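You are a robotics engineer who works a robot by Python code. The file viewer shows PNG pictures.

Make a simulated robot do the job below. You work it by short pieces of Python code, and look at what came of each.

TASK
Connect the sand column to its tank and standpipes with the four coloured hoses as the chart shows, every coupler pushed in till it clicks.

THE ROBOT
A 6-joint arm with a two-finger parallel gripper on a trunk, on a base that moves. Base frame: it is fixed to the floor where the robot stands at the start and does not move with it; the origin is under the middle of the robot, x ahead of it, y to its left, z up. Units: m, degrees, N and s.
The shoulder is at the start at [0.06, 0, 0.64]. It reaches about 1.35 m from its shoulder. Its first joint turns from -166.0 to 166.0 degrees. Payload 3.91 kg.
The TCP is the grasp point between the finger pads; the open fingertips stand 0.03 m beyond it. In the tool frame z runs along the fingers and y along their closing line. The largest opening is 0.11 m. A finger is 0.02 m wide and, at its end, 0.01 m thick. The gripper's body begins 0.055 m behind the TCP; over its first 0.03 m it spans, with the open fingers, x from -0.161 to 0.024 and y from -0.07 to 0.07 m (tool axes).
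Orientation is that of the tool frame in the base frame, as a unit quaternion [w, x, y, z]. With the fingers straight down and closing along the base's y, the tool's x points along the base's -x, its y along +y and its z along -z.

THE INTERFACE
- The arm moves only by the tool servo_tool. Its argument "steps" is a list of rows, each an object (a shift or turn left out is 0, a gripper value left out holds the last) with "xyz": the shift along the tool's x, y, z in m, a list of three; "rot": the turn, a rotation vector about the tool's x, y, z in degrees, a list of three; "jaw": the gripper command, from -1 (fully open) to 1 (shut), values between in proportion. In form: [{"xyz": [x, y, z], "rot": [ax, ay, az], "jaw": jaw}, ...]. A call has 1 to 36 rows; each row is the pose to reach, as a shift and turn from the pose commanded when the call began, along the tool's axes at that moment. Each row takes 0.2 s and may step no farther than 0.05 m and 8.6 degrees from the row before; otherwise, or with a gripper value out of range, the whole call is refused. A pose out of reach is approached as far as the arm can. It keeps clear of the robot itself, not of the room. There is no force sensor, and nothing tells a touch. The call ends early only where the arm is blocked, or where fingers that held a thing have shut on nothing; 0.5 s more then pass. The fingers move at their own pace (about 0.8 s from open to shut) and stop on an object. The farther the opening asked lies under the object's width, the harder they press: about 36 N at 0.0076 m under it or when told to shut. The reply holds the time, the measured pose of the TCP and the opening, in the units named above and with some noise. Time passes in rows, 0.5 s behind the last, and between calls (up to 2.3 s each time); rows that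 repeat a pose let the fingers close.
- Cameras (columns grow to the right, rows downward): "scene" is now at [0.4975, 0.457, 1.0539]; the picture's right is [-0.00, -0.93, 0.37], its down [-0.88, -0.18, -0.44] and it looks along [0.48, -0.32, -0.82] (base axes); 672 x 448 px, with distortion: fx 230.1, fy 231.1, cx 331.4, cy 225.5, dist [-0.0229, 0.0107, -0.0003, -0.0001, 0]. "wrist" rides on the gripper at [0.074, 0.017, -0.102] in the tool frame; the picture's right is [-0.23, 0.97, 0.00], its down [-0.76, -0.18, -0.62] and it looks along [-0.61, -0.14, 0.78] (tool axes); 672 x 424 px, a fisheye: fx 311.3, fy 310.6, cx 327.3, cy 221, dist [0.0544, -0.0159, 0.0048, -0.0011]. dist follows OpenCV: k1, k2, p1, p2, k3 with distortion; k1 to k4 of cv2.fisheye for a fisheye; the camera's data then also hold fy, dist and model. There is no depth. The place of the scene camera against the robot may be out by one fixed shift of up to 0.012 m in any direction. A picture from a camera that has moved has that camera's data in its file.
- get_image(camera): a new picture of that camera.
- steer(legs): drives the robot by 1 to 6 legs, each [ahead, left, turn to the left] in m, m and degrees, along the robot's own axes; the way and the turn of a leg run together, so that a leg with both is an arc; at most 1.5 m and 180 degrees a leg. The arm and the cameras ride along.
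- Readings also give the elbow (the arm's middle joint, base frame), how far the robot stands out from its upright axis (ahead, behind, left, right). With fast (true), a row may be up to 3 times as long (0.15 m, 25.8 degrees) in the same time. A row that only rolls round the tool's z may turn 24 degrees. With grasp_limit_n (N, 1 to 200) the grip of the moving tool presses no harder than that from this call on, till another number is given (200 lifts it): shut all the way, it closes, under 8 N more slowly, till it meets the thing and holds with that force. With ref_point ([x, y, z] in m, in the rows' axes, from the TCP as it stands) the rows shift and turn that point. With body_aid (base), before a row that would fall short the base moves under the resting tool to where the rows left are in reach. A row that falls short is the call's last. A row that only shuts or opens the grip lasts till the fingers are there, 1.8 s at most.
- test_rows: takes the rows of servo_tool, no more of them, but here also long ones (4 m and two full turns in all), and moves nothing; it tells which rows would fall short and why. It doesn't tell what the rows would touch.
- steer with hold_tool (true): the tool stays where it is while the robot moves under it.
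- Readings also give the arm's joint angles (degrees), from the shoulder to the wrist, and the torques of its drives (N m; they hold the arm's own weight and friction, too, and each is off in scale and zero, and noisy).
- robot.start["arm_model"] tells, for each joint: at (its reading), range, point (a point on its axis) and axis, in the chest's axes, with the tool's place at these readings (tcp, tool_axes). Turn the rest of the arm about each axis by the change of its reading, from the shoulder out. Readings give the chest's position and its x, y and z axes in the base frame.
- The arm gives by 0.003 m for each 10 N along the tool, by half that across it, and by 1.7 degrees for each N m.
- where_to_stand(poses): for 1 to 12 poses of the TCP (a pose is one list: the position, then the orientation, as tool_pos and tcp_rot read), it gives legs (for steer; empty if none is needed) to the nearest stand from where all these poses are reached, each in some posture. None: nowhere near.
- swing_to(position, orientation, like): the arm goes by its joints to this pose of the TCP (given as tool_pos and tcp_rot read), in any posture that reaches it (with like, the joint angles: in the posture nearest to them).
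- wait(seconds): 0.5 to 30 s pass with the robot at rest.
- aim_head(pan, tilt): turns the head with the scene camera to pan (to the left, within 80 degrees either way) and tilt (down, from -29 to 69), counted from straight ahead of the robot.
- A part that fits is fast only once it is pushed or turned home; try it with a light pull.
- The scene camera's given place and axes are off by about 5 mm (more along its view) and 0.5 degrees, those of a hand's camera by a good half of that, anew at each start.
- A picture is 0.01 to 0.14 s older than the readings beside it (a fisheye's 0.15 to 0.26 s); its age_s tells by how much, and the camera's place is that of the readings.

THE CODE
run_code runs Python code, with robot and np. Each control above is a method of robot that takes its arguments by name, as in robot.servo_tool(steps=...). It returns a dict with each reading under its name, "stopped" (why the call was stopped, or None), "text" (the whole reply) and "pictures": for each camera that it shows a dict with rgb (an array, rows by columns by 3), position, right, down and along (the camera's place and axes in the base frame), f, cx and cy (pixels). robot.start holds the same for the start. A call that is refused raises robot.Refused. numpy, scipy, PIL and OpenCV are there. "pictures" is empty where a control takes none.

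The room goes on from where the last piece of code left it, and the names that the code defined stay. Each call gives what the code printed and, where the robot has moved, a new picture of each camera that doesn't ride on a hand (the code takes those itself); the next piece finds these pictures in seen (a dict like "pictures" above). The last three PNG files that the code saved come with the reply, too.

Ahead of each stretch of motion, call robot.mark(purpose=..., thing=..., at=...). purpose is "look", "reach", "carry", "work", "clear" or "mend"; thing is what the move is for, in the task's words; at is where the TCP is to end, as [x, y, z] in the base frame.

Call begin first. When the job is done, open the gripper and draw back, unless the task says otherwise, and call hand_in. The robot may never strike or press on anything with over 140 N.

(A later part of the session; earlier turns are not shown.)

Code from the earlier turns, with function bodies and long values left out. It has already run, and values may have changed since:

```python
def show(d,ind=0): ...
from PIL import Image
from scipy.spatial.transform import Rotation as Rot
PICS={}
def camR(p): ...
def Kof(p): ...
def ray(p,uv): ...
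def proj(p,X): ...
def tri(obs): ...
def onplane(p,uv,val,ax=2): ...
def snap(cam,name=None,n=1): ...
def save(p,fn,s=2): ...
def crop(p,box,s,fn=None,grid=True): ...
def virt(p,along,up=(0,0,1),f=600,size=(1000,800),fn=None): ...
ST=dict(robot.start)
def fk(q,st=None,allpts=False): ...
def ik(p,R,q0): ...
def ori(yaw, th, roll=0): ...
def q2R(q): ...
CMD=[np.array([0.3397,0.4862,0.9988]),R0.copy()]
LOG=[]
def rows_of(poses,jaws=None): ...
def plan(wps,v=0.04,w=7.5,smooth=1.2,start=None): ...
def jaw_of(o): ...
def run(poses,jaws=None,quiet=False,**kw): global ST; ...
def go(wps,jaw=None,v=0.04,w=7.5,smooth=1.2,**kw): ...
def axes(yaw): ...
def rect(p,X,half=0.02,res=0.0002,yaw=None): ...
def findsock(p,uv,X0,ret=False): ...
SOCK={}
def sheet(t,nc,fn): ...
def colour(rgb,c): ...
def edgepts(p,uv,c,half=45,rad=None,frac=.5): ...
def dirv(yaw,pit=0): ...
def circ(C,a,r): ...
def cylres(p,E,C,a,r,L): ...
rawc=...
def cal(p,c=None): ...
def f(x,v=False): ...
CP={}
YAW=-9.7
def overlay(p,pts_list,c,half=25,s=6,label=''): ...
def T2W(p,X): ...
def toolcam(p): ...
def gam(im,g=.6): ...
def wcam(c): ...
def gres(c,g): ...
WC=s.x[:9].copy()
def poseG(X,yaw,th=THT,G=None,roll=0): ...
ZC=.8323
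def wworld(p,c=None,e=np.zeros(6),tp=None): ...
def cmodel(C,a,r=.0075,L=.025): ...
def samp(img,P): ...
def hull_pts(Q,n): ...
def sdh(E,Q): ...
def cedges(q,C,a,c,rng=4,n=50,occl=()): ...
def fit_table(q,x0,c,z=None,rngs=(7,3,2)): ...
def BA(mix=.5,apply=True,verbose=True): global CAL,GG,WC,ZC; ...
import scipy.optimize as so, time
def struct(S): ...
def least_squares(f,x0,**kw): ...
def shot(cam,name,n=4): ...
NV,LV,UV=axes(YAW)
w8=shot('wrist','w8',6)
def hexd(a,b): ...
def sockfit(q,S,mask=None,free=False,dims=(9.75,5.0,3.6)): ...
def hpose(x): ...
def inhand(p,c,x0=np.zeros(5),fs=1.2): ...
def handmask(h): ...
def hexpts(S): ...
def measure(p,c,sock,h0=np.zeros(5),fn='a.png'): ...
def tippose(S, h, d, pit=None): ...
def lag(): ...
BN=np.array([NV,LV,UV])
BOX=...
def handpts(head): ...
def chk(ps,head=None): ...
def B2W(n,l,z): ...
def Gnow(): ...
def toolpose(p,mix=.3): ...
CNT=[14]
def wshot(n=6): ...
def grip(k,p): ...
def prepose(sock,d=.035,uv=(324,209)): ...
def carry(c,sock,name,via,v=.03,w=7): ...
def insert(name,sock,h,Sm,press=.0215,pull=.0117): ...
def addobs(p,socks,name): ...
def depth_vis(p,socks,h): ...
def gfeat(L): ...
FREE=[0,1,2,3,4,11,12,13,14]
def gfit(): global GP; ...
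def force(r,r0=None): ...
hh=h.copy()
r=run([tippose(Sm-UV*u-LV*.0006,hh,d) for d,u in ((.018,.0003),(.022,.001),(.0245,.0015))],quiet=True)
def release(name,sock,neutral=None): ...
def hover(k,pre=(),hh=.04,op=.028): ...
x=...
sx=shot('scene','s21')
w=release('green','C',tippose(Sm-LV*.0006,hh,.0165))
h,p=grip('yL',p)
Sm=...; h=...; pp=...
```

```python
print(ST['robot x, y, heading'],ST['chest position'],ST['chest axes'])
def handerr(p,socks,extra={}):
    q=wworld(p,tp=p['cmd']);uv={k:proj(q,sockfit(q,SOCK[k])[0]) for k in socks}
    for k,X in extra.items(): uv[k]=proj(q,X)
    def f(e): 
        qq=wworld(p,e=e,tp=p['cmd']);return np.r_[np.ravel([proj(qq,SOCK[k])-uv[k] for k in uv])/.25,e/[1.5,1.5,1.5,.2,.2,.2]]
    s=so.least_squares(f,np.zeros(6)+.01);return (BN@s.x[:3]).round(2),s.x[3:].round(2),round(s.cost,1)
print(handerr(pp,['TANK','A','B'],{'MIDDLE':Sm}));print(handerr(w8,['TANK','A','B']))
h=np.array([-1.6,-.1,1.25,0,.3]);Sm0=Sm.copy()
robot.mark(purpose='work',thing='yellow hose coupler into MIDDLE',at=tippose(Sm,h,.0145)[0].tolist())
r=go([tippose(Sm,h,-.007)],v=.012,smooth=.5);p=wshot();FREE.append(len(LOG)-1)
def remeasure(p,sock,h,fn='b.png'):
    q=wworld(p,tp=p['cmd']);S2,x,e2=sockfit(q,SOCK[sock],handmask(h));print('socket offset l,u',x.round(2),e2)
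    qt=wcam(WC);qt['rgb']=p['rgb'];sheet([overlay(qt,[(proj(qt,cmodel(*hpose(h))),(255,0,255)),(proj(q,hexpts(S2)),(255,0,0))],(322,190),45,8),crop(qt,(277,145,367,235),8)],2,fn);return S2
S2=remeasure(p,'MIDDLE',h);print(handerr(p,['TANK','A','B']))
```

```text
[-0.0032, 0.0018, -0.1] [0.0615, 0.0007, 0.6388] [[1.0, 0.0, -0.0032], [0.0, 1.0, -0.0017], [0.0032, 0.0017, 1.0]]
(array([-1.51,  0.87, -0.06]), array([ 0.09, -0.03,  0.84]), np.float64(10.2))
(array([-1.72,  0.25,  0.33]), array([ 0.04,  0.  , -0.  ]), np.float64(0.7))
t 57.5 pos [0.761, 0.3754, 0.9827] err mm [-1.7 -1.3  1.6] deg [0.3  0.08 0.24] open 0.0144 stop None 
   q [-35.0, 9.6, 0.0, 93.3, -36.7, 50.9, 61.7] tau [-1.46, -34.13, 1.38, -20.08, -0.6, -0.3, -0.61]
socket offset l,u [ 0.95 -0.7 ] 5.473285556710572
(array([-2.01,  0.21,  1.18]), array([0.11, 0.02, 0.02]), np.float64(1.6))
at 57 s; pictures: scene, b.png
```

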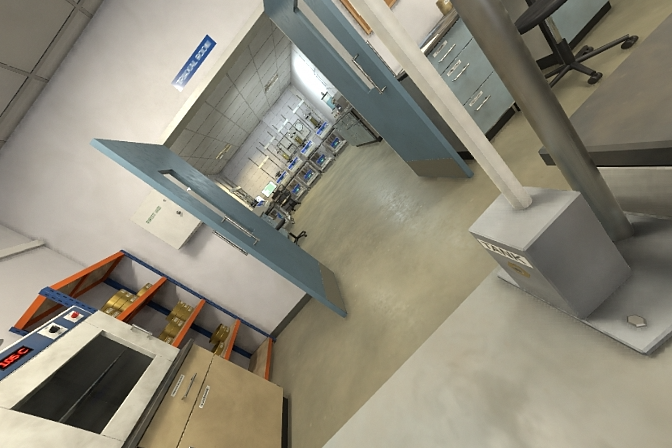

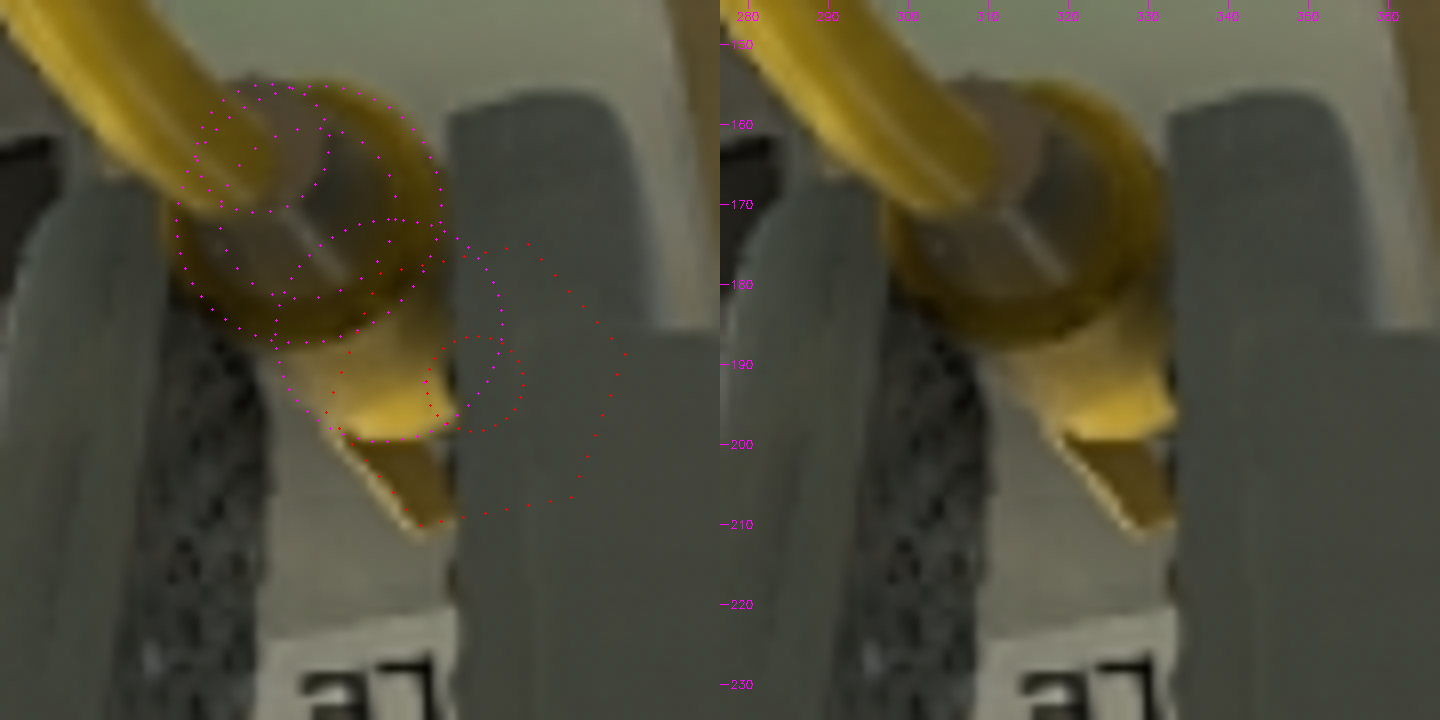

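```python
p=wshot();print(p['age_s']);S2=remeasure(p,'MIDDLE',h);print(handerr(p,['TANK','A','B']))
```

```text
0.191
socket offset l,u [ 0.96 -0.68] 5.381411108177758
(array([-2.01,  0.21,  1.18]), array([0.11, 0.02, 0.02]), np.float64(1.6))
at 57 s; pictures: b.png
```

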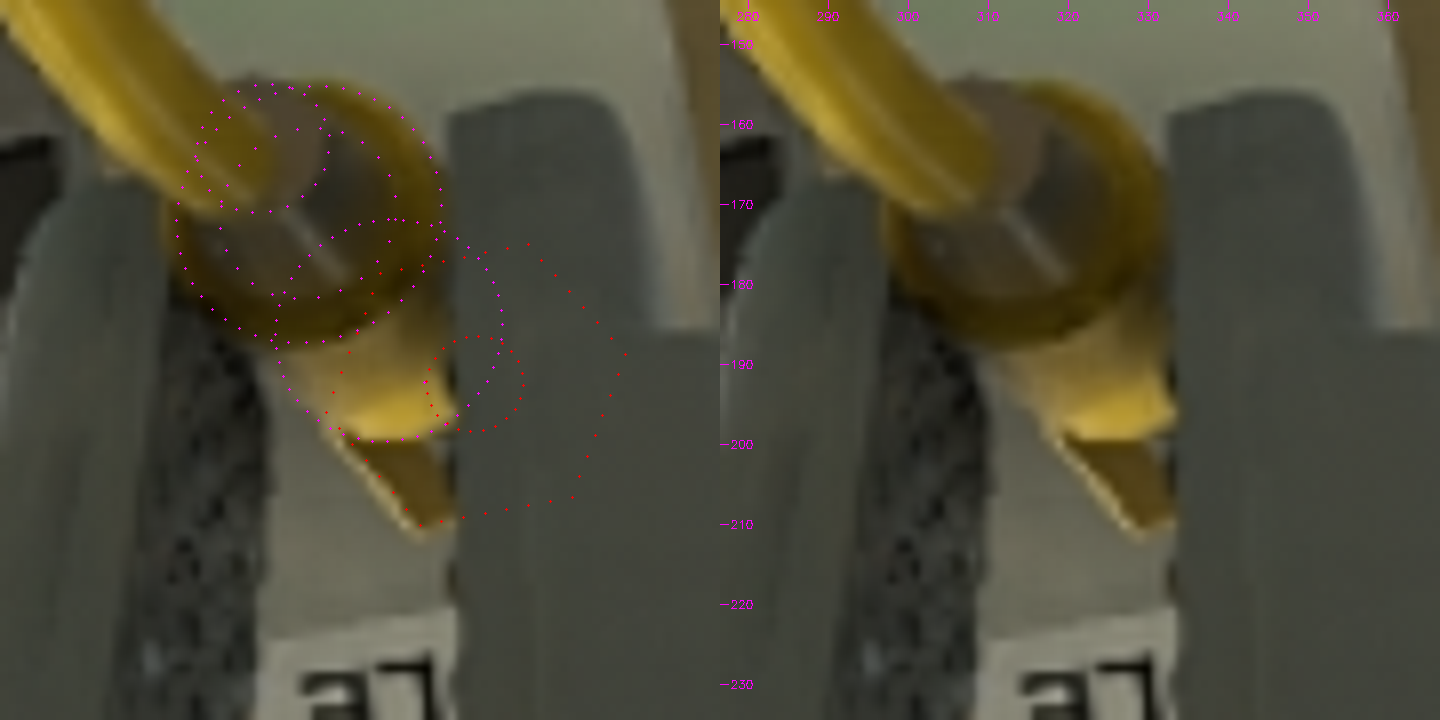

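```python
_plan=plan
def plan(wps,v=0.04,w=7.5,smooth=1.2,start=None):
    ps=_plan(wps,v,w,smooth,start)
    if len(ps)>2:
        (a,Ra),(b,Rb)=ps[-2:];ps.insert(-1,(a*.12+b*.88,Rot.from_matrix([Ra,Rb]).mean(weights=[.12,.88]).as_matrix()))
    return ps
def insert(name,sock,h,Sm,press=.023):
    global NEUT
    h=np.array(h,float);h[3]*=.3
    robot.mark(purpose='work',thing='%s hose coupler into %s'%(name,sock),at=tippose(Sm,h,.0145)[0].tolist())
    far=(tippose(Sm,h,-.009)[0]-CMD[0])@NV>.003
    a=_plan([tippose(Sm,h,-.009)],v=.012,smooth=.5) if far else []
    ps=a+[tippose(Sm,h,d) for d in (-.005,-.002,.001,.004,.007,.008)]
    r=run(ps,quiet=True);F=force(r);print('entry',lag(),F);p1=wshot(4)
    if F[0]>10 or lag()[0]<-5 or r['stopped']:
        sheet([crop(p1,(287,145,357,235),8)],1,'a.png');print('NOT ENTERED');return False
    r=run([tippose(Sm-UV*u,h,d) for d,u in ((.012,0),(.017,.0002),(press-.002,.0007),(press,.001))],quiet=True);print('press',lag(),force(r));p2=wshot(4);t2=np.array(r['tool_pos'])
    if r['stopped']: return False
    F=force(r)[0];dp=float(np.clip(press-(F+9)*.00033,.010,.016));NEUT=tippose(Sm,h,dp+.003)
    r=run([tippose(Sm-UV*u,h,d) for d,u in ((dp+.004,.0003),(dp,0))],quiet=True);print('pull',dp,lag(),force(r),'moved',((np.array(r['tool_pos'])-t2)@NV*1e3).round(1));p3=wshot(4)
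    for p in(p1,p2,p3):p['load']=True
    sheet([crop(p,(287,145,357,235),7) for p in (p1,p2,p3)],3,'a.png');return True
Sm=SOCK['MIDDLE']+LV*.0003-UV*.001
insert('yellow','MIDDLE',h,Sm,.0225)
```

```text
entry [-0.9 -1.5  2.5] [ 3.2  0.7 -1.2]
press [-8.3 -0.8  3.8] [21.7  2.4 -1.4]
pull 0.012369 [ 1.4 -1.   1. ] [-1.8 -2.5 -3. ] moved -0.5
at 61 s; pictures: scene, a.png
```

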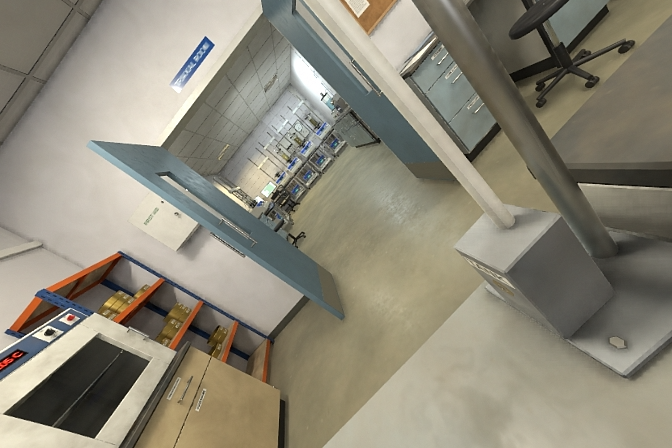

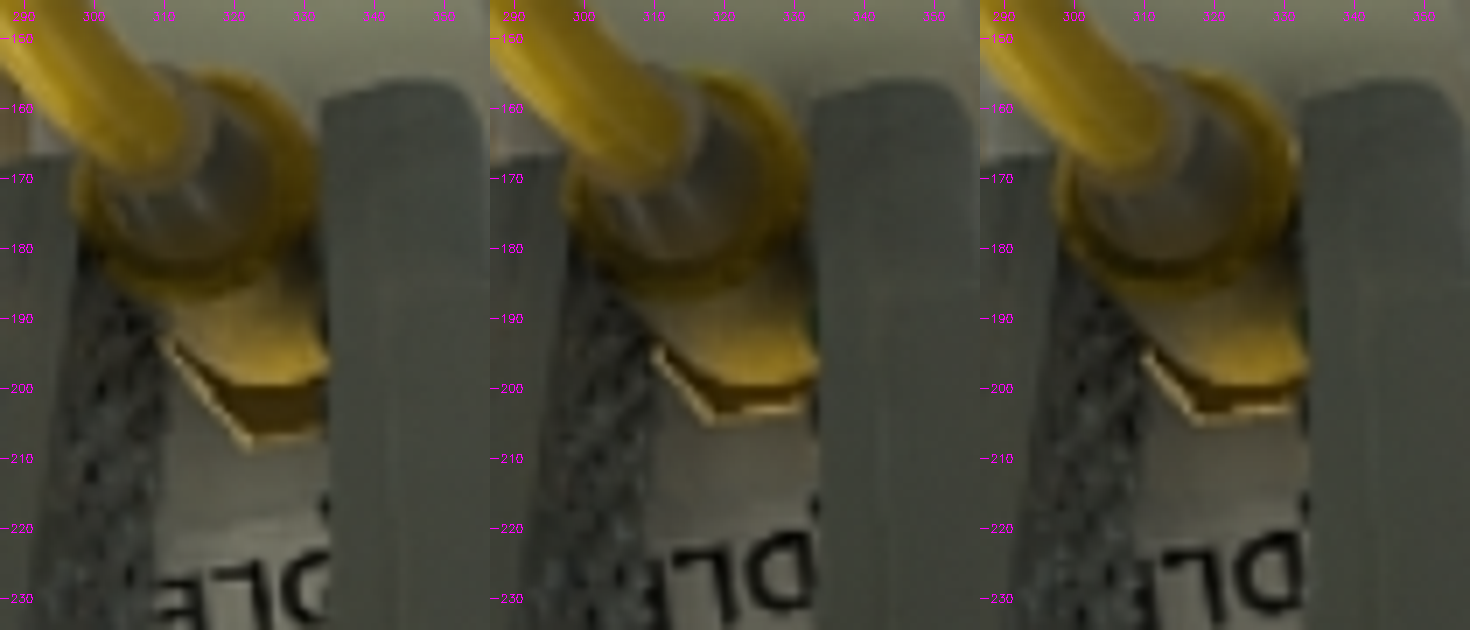

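```python
r=run([tippose(Sm,h,.0101)],quiet=True);print(lag(),force(r));p=wshot(4);p['load']=True
sheet([crop(PICS['w%d'%i],(287,145,357,235),7) for i in range(CNT[0]-2,CNT[0]+1)],3,'a.png')
```

```text
[ 3.5 -1.   0.9] [-10.4  -1.3  -1.9]
at 61 s; pictures: scene, a.png
```

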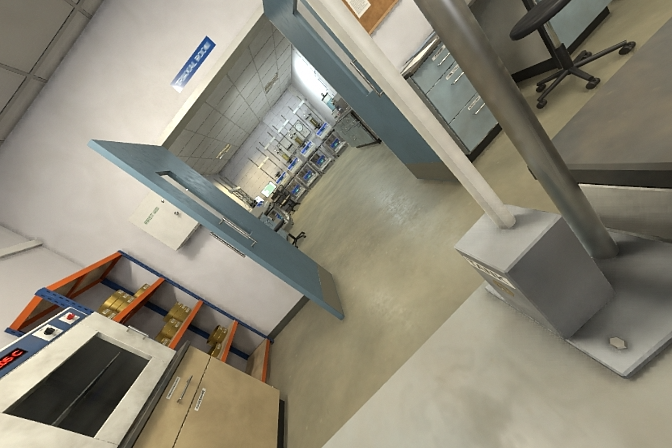

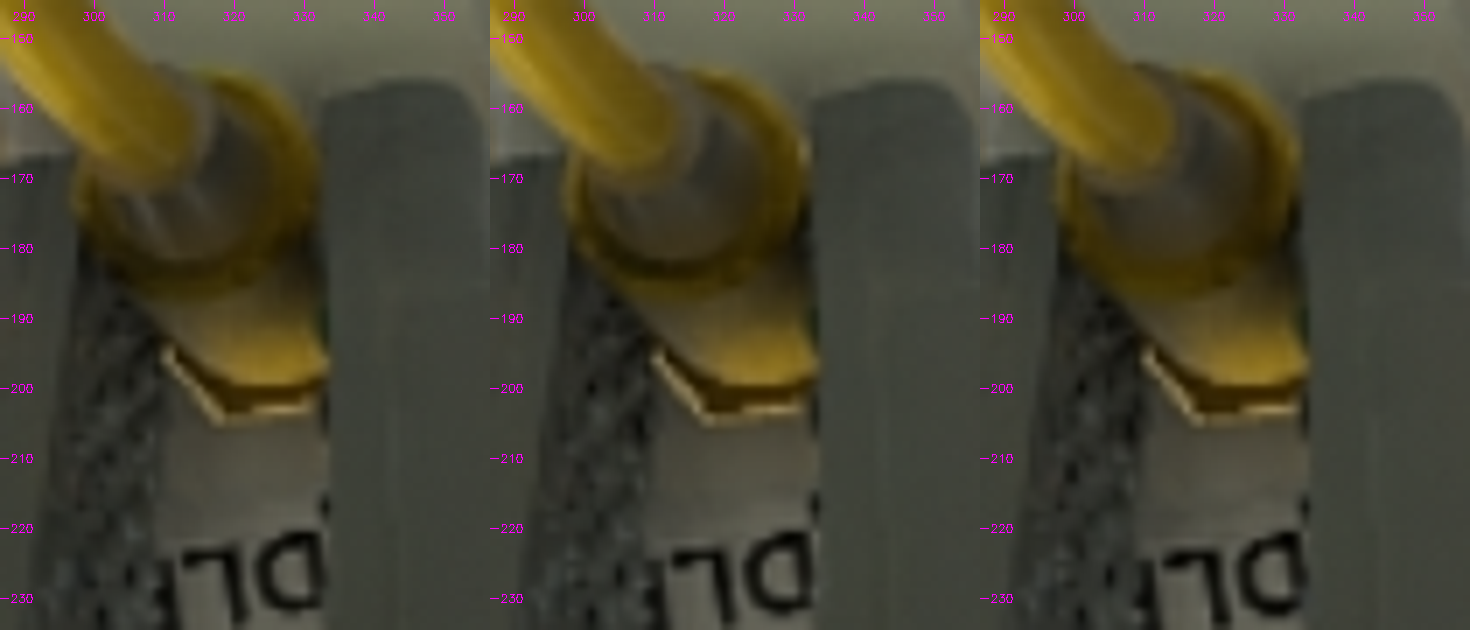

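```python
G=Gnow();tp=poseG(B2W(.60,.17,.96),-100)
ps=plan([poseG(G-NV*.05+UV*.05,YAW),tp]);assert chk(ps)>.003
release('yellow','MIDDLE')
robot.mark(purpose='reach',thing='yellow hose, other coupler',at=poseG(np.r_[CP['yR'][:2],ZC],CP['yR'][2])[0].tolist())
r=run(ps);p=wshot();save(p,'w.png');FREE.append(len(LOG)-1)
```

```text
n 18 qmin [-37.   4.   0.  92. -43.  50.  61.] qmax [-21.  11.   0. 101. -36.  98. 123.] max step [2. 2. 0. 1. 2. 4. 6.]
  clear {'column': (0.0111, 0, 0)}
t 65.7 pos [0.6225, 0.0849, 0.9845] err mm [-0.9 -0.4  1.7] deg [ 0.11 -0.25  0.09] open 0.0281 stop None 
   q [-20.6, 3.3, 0.0, 101.0, -35.6, 98.1, 122.7] tau [-1.68, -26.41, 1.44, -19.88, -1.0, 0.5, -0.64]
at 66 s; pictures: scene, w.png
```

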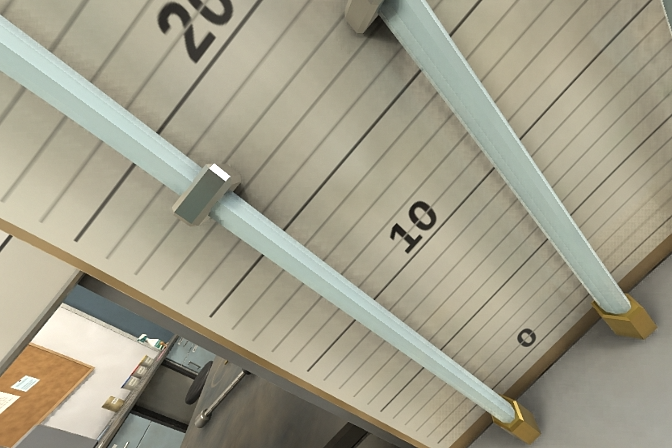

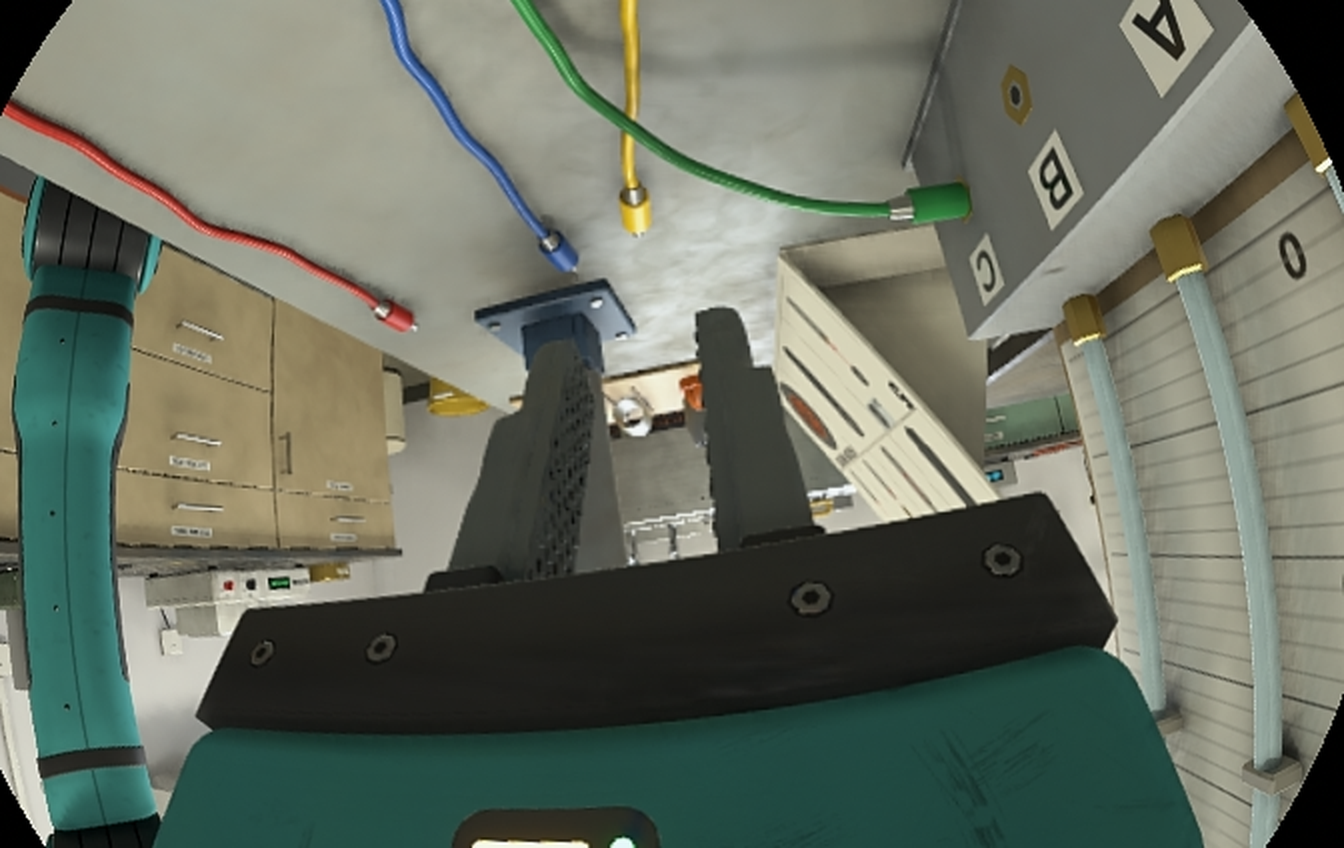

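```python
q=wworld(p);x,E,e=fit_table(q,np.r_[onplane(q,(318,105),ZC)[:2],-100],'y',rngs=(3,2,2));print(CP['yR'],x,e);CP['yR']=x
for uv in [(628,128),(700,172),(800,204),(560,65)]: print([ (BN@onplane(q,np.array(uv)/2,z)).round(3) for z in (.83,.85,.87)])
ok,p=hover('yR')
```

```text
[   0.594    -0.0546 -100.672 ] [   0.5796   -0.0819 -107.5904] 0.22006477562606092
[array([0.597, 0.091, 0.83 ]), array([0.6  , 0.116, 0.85 ]), array([0.603, 0.141, 0.87 ])]
[array([0.624, 0.044, 0.83 ]), array([0.624, 0.074, 0.85 ]), array([0.623, 0.104, 0.87 ])]
[array([ 0.677, -0.008,  0.83 ]), array([0.671, 0.028, 0.85 ]), array([0.664, 0.064, 0.87 ])]
[array([0.582, 0.139, 0.83 ]), array([0.586, 0.159, 0.85 ]), array([0.59 , 0.178, 0.87 ])]
n 8 qmin [-21.   1.   0. 101. -38.  86. 123.] qmax [ -7.   4.   0. 114. -36.  98. 124.] max step [3. 1. 0. 3. 1. 3. 0.]
  clear {'bench': (0.0413, 7, 6)}
t 68.3 pos [0.583, -0.0633, 0.8897] err mm [-2.4  0.4  0.1] deg [ 0.09 -0.07  0.19] open 0.0281 stop None 
   q [-6.8, 0.3, 0.0, 114.6, -37.8, 86.2, 124.1] tau [-1.82, -22.58, 0.92, -18.43, -0.91, 0.43, -0.5]
yR was [   0.5796   -0.0819 -107.5904] now [   0.5821   -0.0785 -108.1418] 0.3178654932945193 39
at 68 s; pictures: scene, h.png
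```

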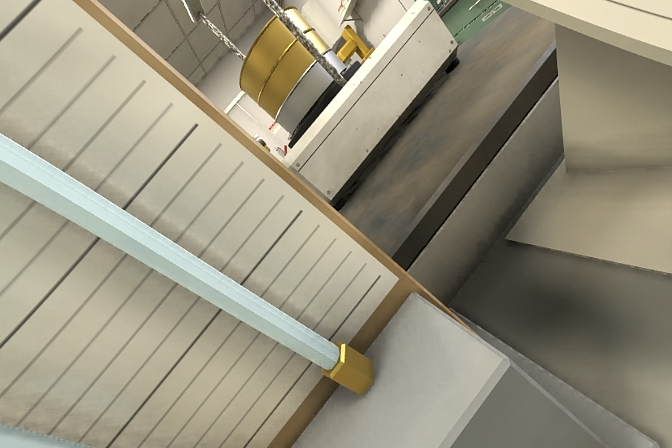

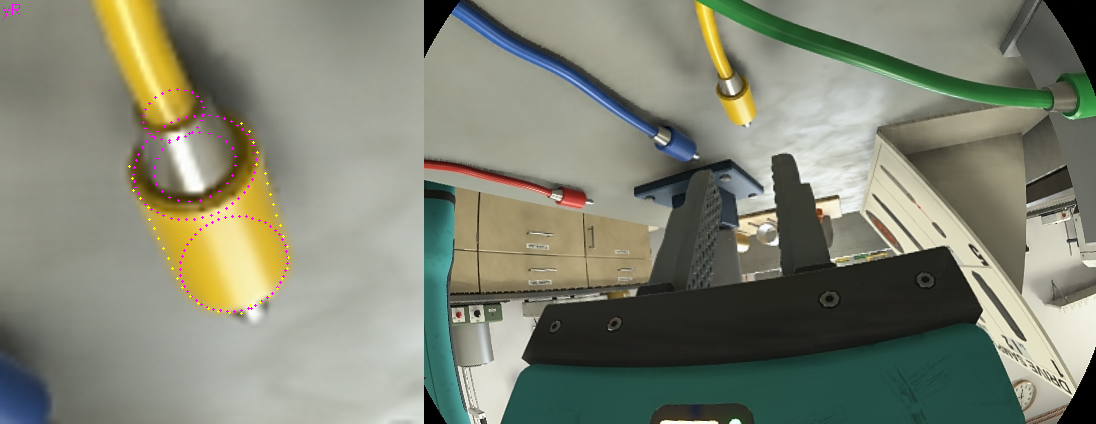

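```python
h,p=grip('yR',p)
if abs(ST['opening']-.0144)<.001 and abs(h[2])<2.5:
    G=Gnow();h,Sm,pp=carry('y','B','yellow',[poseG(G+UV*.07+LV*.01,-104),poseG(B2W(.645,.11,.90),-42)]);FREE.append(len(LOG)-1);gfit()
    print(handerr(pp,['A'],{'B':Sm}))
```

```text
off [-2.172   0.02    0.5443]
t 69.9 pos [0.5888, -0.0603, 0.8512] err mm [-1.4  0.1  1.8] deg [-0.14  0.   -0.07] open 0.0144 stop None 
   q [-7.0, 2.6, 0.0, 116.4, -37.6, 83.7, 127.5] tau [-1.92, -23.17, 1.69, -17.35, -0.46, 0.48, -0.55]
in hand [-2.5034 -0.029   1.2575 -0.3252  2.858 ] 0.2732356252461372
pre offset [10.3 -2.3]
n 20 qmin [-13.  -8.   0. 113. -46.  28.  36.] qmax [ -7.   3.   0. 122. -26.  86. 128.] max step [ 1.  1.  0.  1.  5.  5. 10.]
  clear {'bench': (0.0074, 0, 6)}
t 74.2 pos [0.6729, 0.0394, 0.9005] err mm [-1.9  0.3  0.5] deg [-0.1   0.01 -0.29] open 0.0143 stop None 
   q [-7.5, -8.3, 0.0, 122.1, -25.7, 27.7, 36.1] tau [-1.05, -14.55, 1.26, -19.9, -0.15, -0.83, -0.61]
in hand f,l,u,yaw,pitch [-0.48 -0.24  0.88 -1.15  3.58] 0.37 | socket offset l,u [ 1.37 -0.94] 6.5
grav rms 0.9388239957956781
(array([-1.38, -1.08,  1.18]), array([-0.04, -0.01, -0.01]), np.float64(1.2))
at 74 s; pictures: scene, g.png, w.png, a.png
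```

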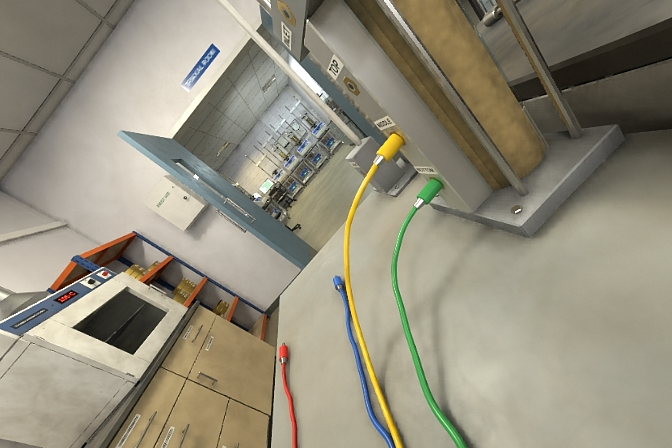

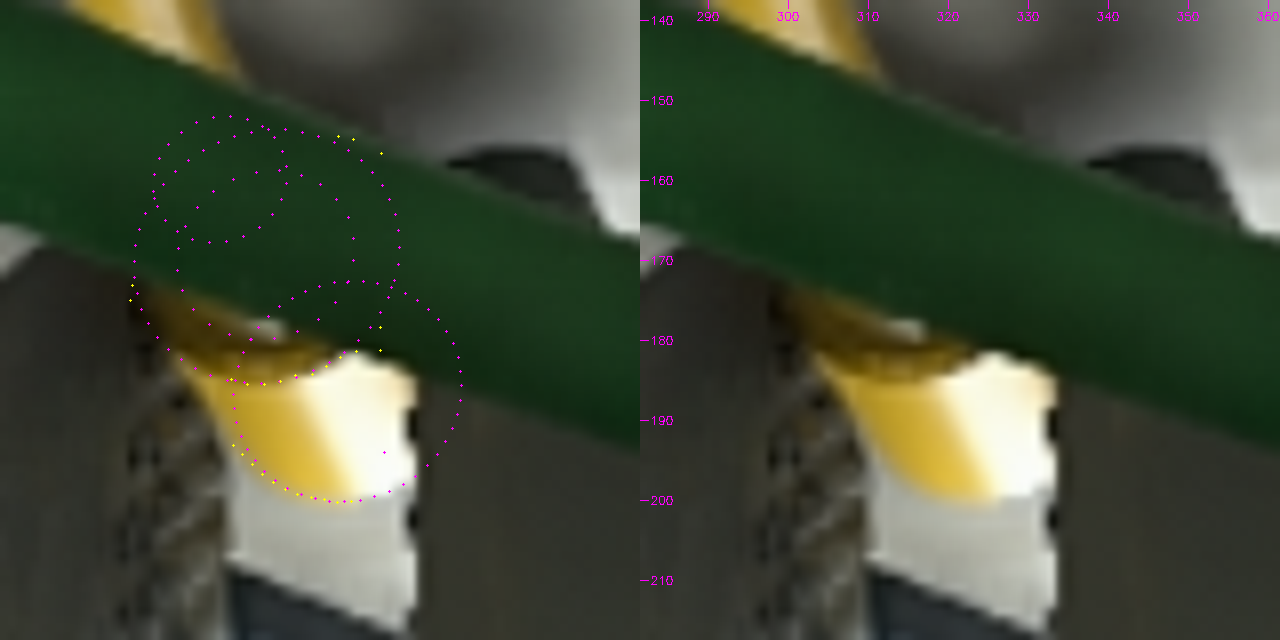

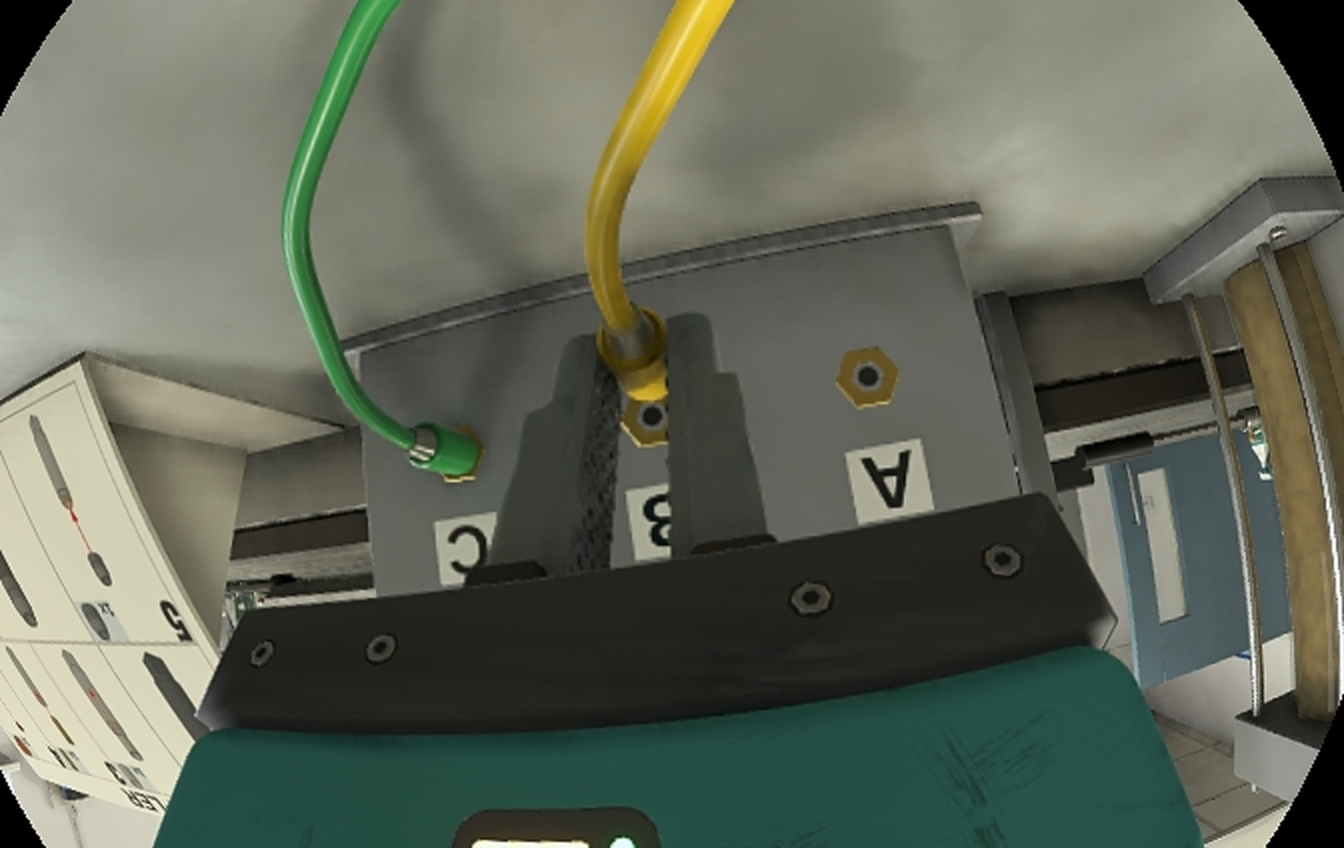

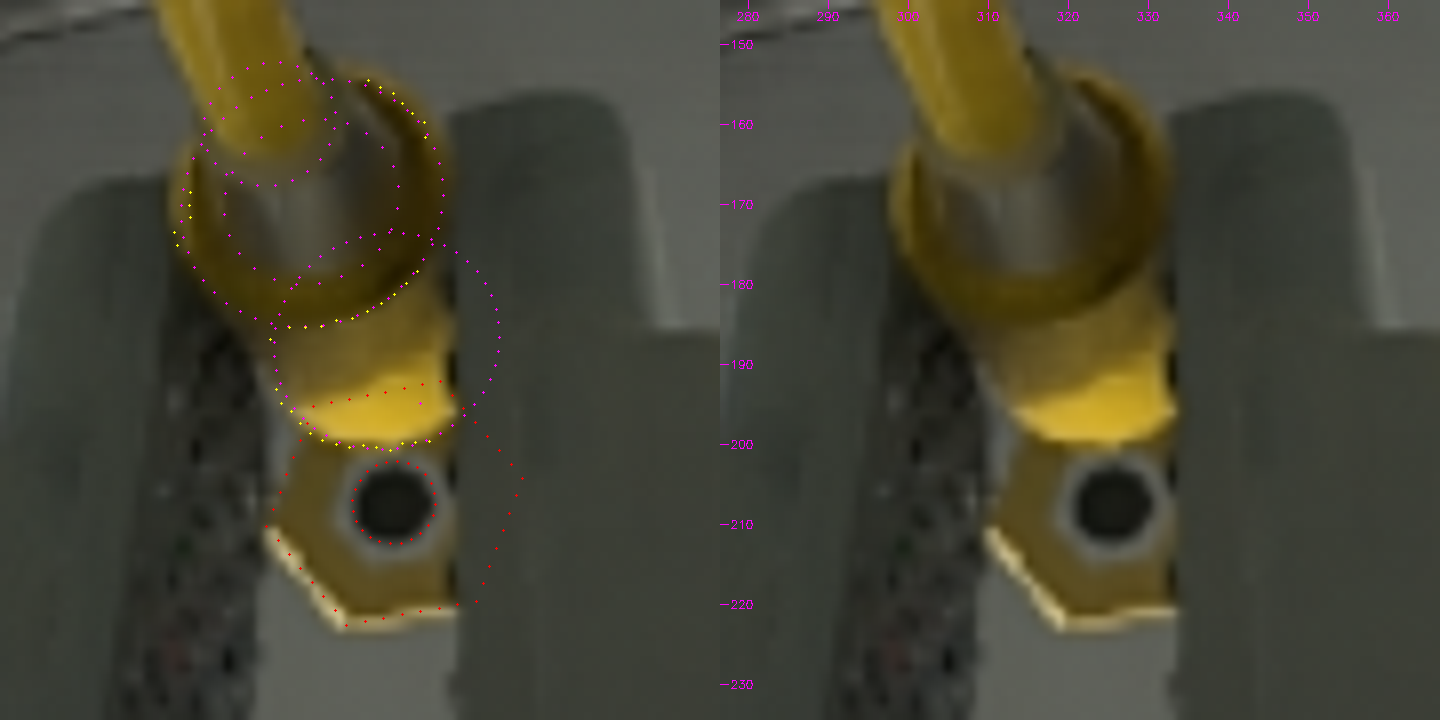

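```python
def insert(name,sock,h,Sm,press=.023):
    global NEUT
    h=np.array(h,float);h[3]*=.3
    assert chk([tippose(Sm,h,.0155)])>0
    robot.mark(purpose='work',thing='%s hose coupler into %s'%(name,sock),at=tippose(Sm,h,.0145)[0].tolist())
    far=(tippose(Sm,h,-.009)[0]-CMD[0])@NV>.003
    a=_plan([tippose(Sm,h,-.009)],v=.012,smooth=.5) if far else []
    ps=a+[tippose(Sm,h,d) for d in (-.005,-.002,.001,.004,.007,.008)]
    r=run(ps,quiet=True);F=force(r);print('entry',lag(),F);p1=wshot(4)
    if F[0]>10 or lag()[0]<-5 or r['stopped']:
        sheet([crop(p1,(287,145,357,235),8)],1,'a.png');print('NOT ENTERED');return False
    r=run([tippose(Sm-UV*u,h,d) for d,u in ((.012,0),(.017,.0002),(press-.002,.0007),(press,.001))],quiet=True);print('press',lag(),force(r));p2=wshot(4);t2=np.array(r['tool_pos'])
    if r['stopped']: return False
    F=force(r)[0];dp=float(np.clip(press-(F+9)*.00037,.0095,.016));NEUT=tippose(Sm,h,dp+.003)
    r=run([tippose(Sm-UV*u,h,d) for d,u in ((dp+.004,.0003),(dp+.001,0),(dp,0))],quiet=True);print('pull',dp,lag(),force(r),'moved',((np.array(r['tool_pos'])-t2)@NV*1e3).round(1));p3=wshot(4)
    for p in(p1,p2,p3):p['load']=True
    sheet([crop(p,(287,145,357,235),7) for p in (p1,p2,p3)],3,'a.png');return True
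h=np.array([-1,-.1,.75,-.8,2.8]);Sm=SOCK['B']+LV*.0005-UV*.0009
insert('yellow','B',h,Sm,.0235)
```

```text
n 1 qmin [ -8.  -8.   0. 116. -26.  28.  27.] qmax [ -5.  -3.   0. 122. -18.  30.  36.] max step [3. 6. 0. 6. 7. 2. 9.]
  clear {'abc': (0.0, 0, 0), 'board': (0.0108, 0, 43)}
Traceback (most recent call last):
  File "code44", line 20, in <module>
    insert('yellow','B',h,Sm,.0235)
    ~~~~~~^^^^^^^^^^^^^^^^^^^^^^^^^
  File "code44", line 5, in insert
    assert chk([tippose(Sm,h,.0155)])>0
           ^^^^^^^^^^^^^^^^^^^^^^^^^^^^
AssertionError
at 74 s; pictures: none, as the robot has not moved
```

```python
for k in('abc','column','tank'): BOX[k][0][0]=.7405
insert('yellow','B',h,Sm,.0235)
```

```text
n 1 qmin [ -8.  -8.   0. 116. -26.  28.  27.] qmax [ -5.  -3.   0. 122. -18.  30.  36.] max step [3. 6. 0. 6. 7. 2. 9.]
  clear {'abc': (0.0025, 0, 0), 'board': (0.0108, 0, 43)}
entry [-2.7 -1.4  0.9] [ 5.5  0.5 -3. ]
press [-8.1 -0.5  3.4] [24.5  2.6 -1.8]
pull 0.011105 [ 3.2 -0.6  1.1] [-11.    3.3  -5.2] moved -1.1
at 78 s; pictures: scene, a.png
```

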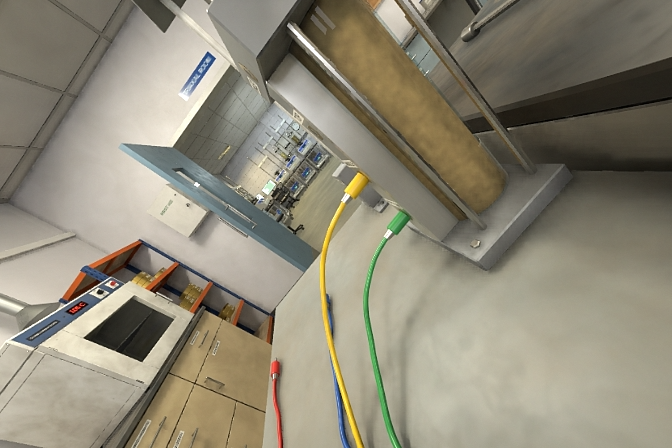

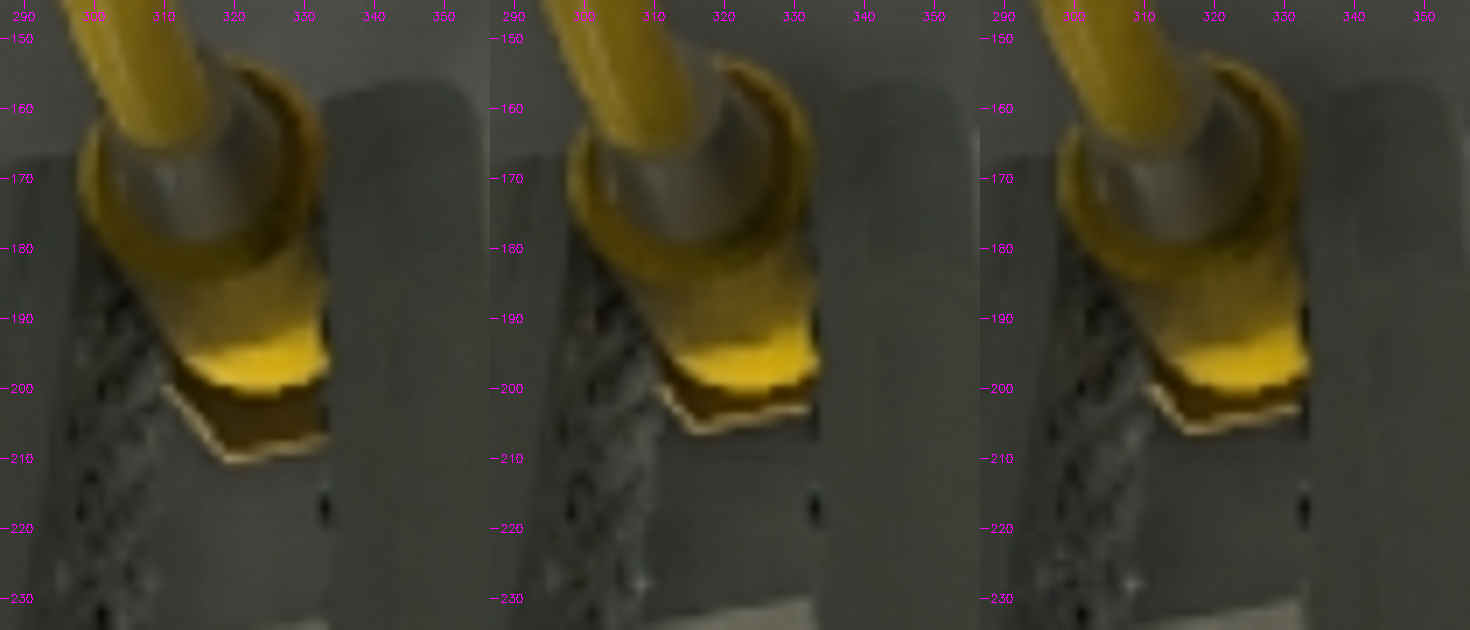

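```python
w=release('yellow','B')
robot.mark(purpose='reach',thing='red hose coupler',at=poseG(np.r_[CP['rL'][:2],ZC],CP['rL'][2])[0].tolist())
ok,p=hover('rL',[w,poseG(B2W(.42,.54,.915),70)])
```

```text
n 19 qmin [-44. -14.   0. 116. -19.  30. -67.] qmax [ -5.  -1.   0. 122.  43.  38.  28.] max step [3. 3. 0. 1. 5. 2. 8.]
  clear {'abc': (0.0129, 0, 0), 'board': (0.0221, 0, 43), 'bench': (0.0413, 18, 6)}
t 83.5 pos [0.477, 0.5143, 0.8913] err mm [-1.4  1.2  1.7] deg [ 0.03 -0.05 -0.03] open 0.028 stop None 
   q [-43.5, -1.5, 0.0, 116.3, 42.7, 38.2, -66.9] tau [-1.24, -21.23, 1.63, -19.97, 0.85, -0.31, -0.63]
rL was [ 0.4809  0.5321 82.4586] now [ 0.4823  0.5337 82.8419] 0.2032497644336786 40
at 84 s; pictures: scene, h.png
```

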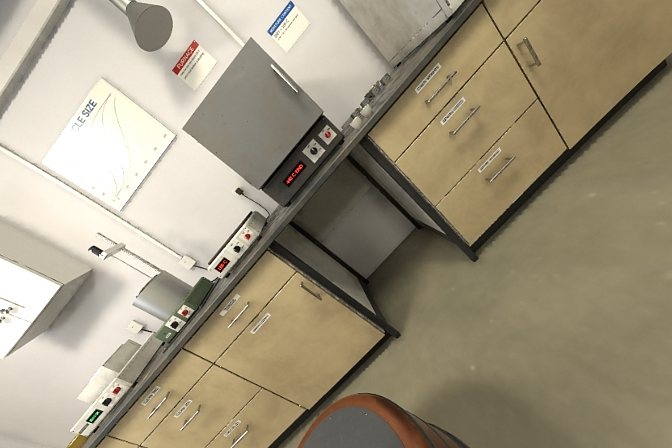

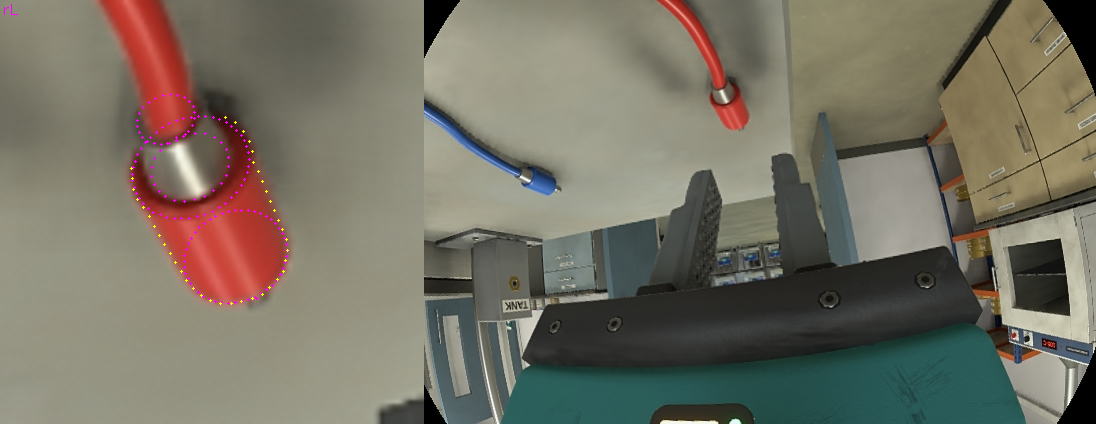

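```python
q=wworld(p);x,E,e=fit_table(q,CP['bL'],'b',rngs=(5,2,2));print('bL',x,e)
CP['rL']=np.array([.482,.5328,82.7])
h,p=grip('rL',p)
if abs(ST['opening']-.0144)<.001 and abs(h[2])<2.5:
    G=Gnow();h,Sm,pp=carry('r','TOP','red',[poseG(G+UV*.045+NV*.01,80)],v=.032);FREE.append(len(LOG)-1);gfit()
    print(handerr(pp,['A','TANK'],{'TOP':Sm}))
```

```text
bL [ 0.6405  0.533  75.8341] 0.10245852498297836
off [-1.1058  0.9539  1.5868]
t 85.2 pos [0.4799, 0.5133, 0.8494] err mm [-0.8  0.4  0.6] deg [-0.22  0.05  0.19] open 0.0142 stop None 
   q [-43.2, 0.4, 0.0, 119.0, 47.3, 35.5, -73.1] tau [-2.02, -22.85, 1.73, -19.29, 0.71, -0.14, -0.62]
in hand [-2.3882  0.0353  1.6106 -0.2905  0.2261] 0.3551962292482074
pre offset [10.3 -2.3]
n 18 qmin [-43.  -2.   0.  88. -36.  30. -73.] qmax [-38.   8.   0. 119.  47.  58.  60.] max step [ 0.  2.  0.  3.  9.  4. 13.]
  clear {'bench': (0.0075, 0, 6)}
t 89.1 pos [0.7355, 0.3923, 1.0512] err mm [ 0.1 -1.2  1.7] deg [0.26 0.13 0.09] open 0.0143 stop None 
   q [-37.6, 8.0, 0.0, 88.3, -35.4, 57.5, 59.7] tau [-1.31, -32.92, 1.64, -20.77, -0.72, -0.48, -0.59]
in hand f,l,u,yaw,pitch [-0.2   0.14  1.18  0.1   0.81] 0.2 | socket offset l,u [-0.35 -0.46] 4.3
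grav rms 0.9263909441902268
(array([-0.55,  0.17,  0.61]), array([ 0.22, -0.08,  0.15]), np.float64(1.3))
at 89 s; pictures: scene, g.png, w.png, a.png
```

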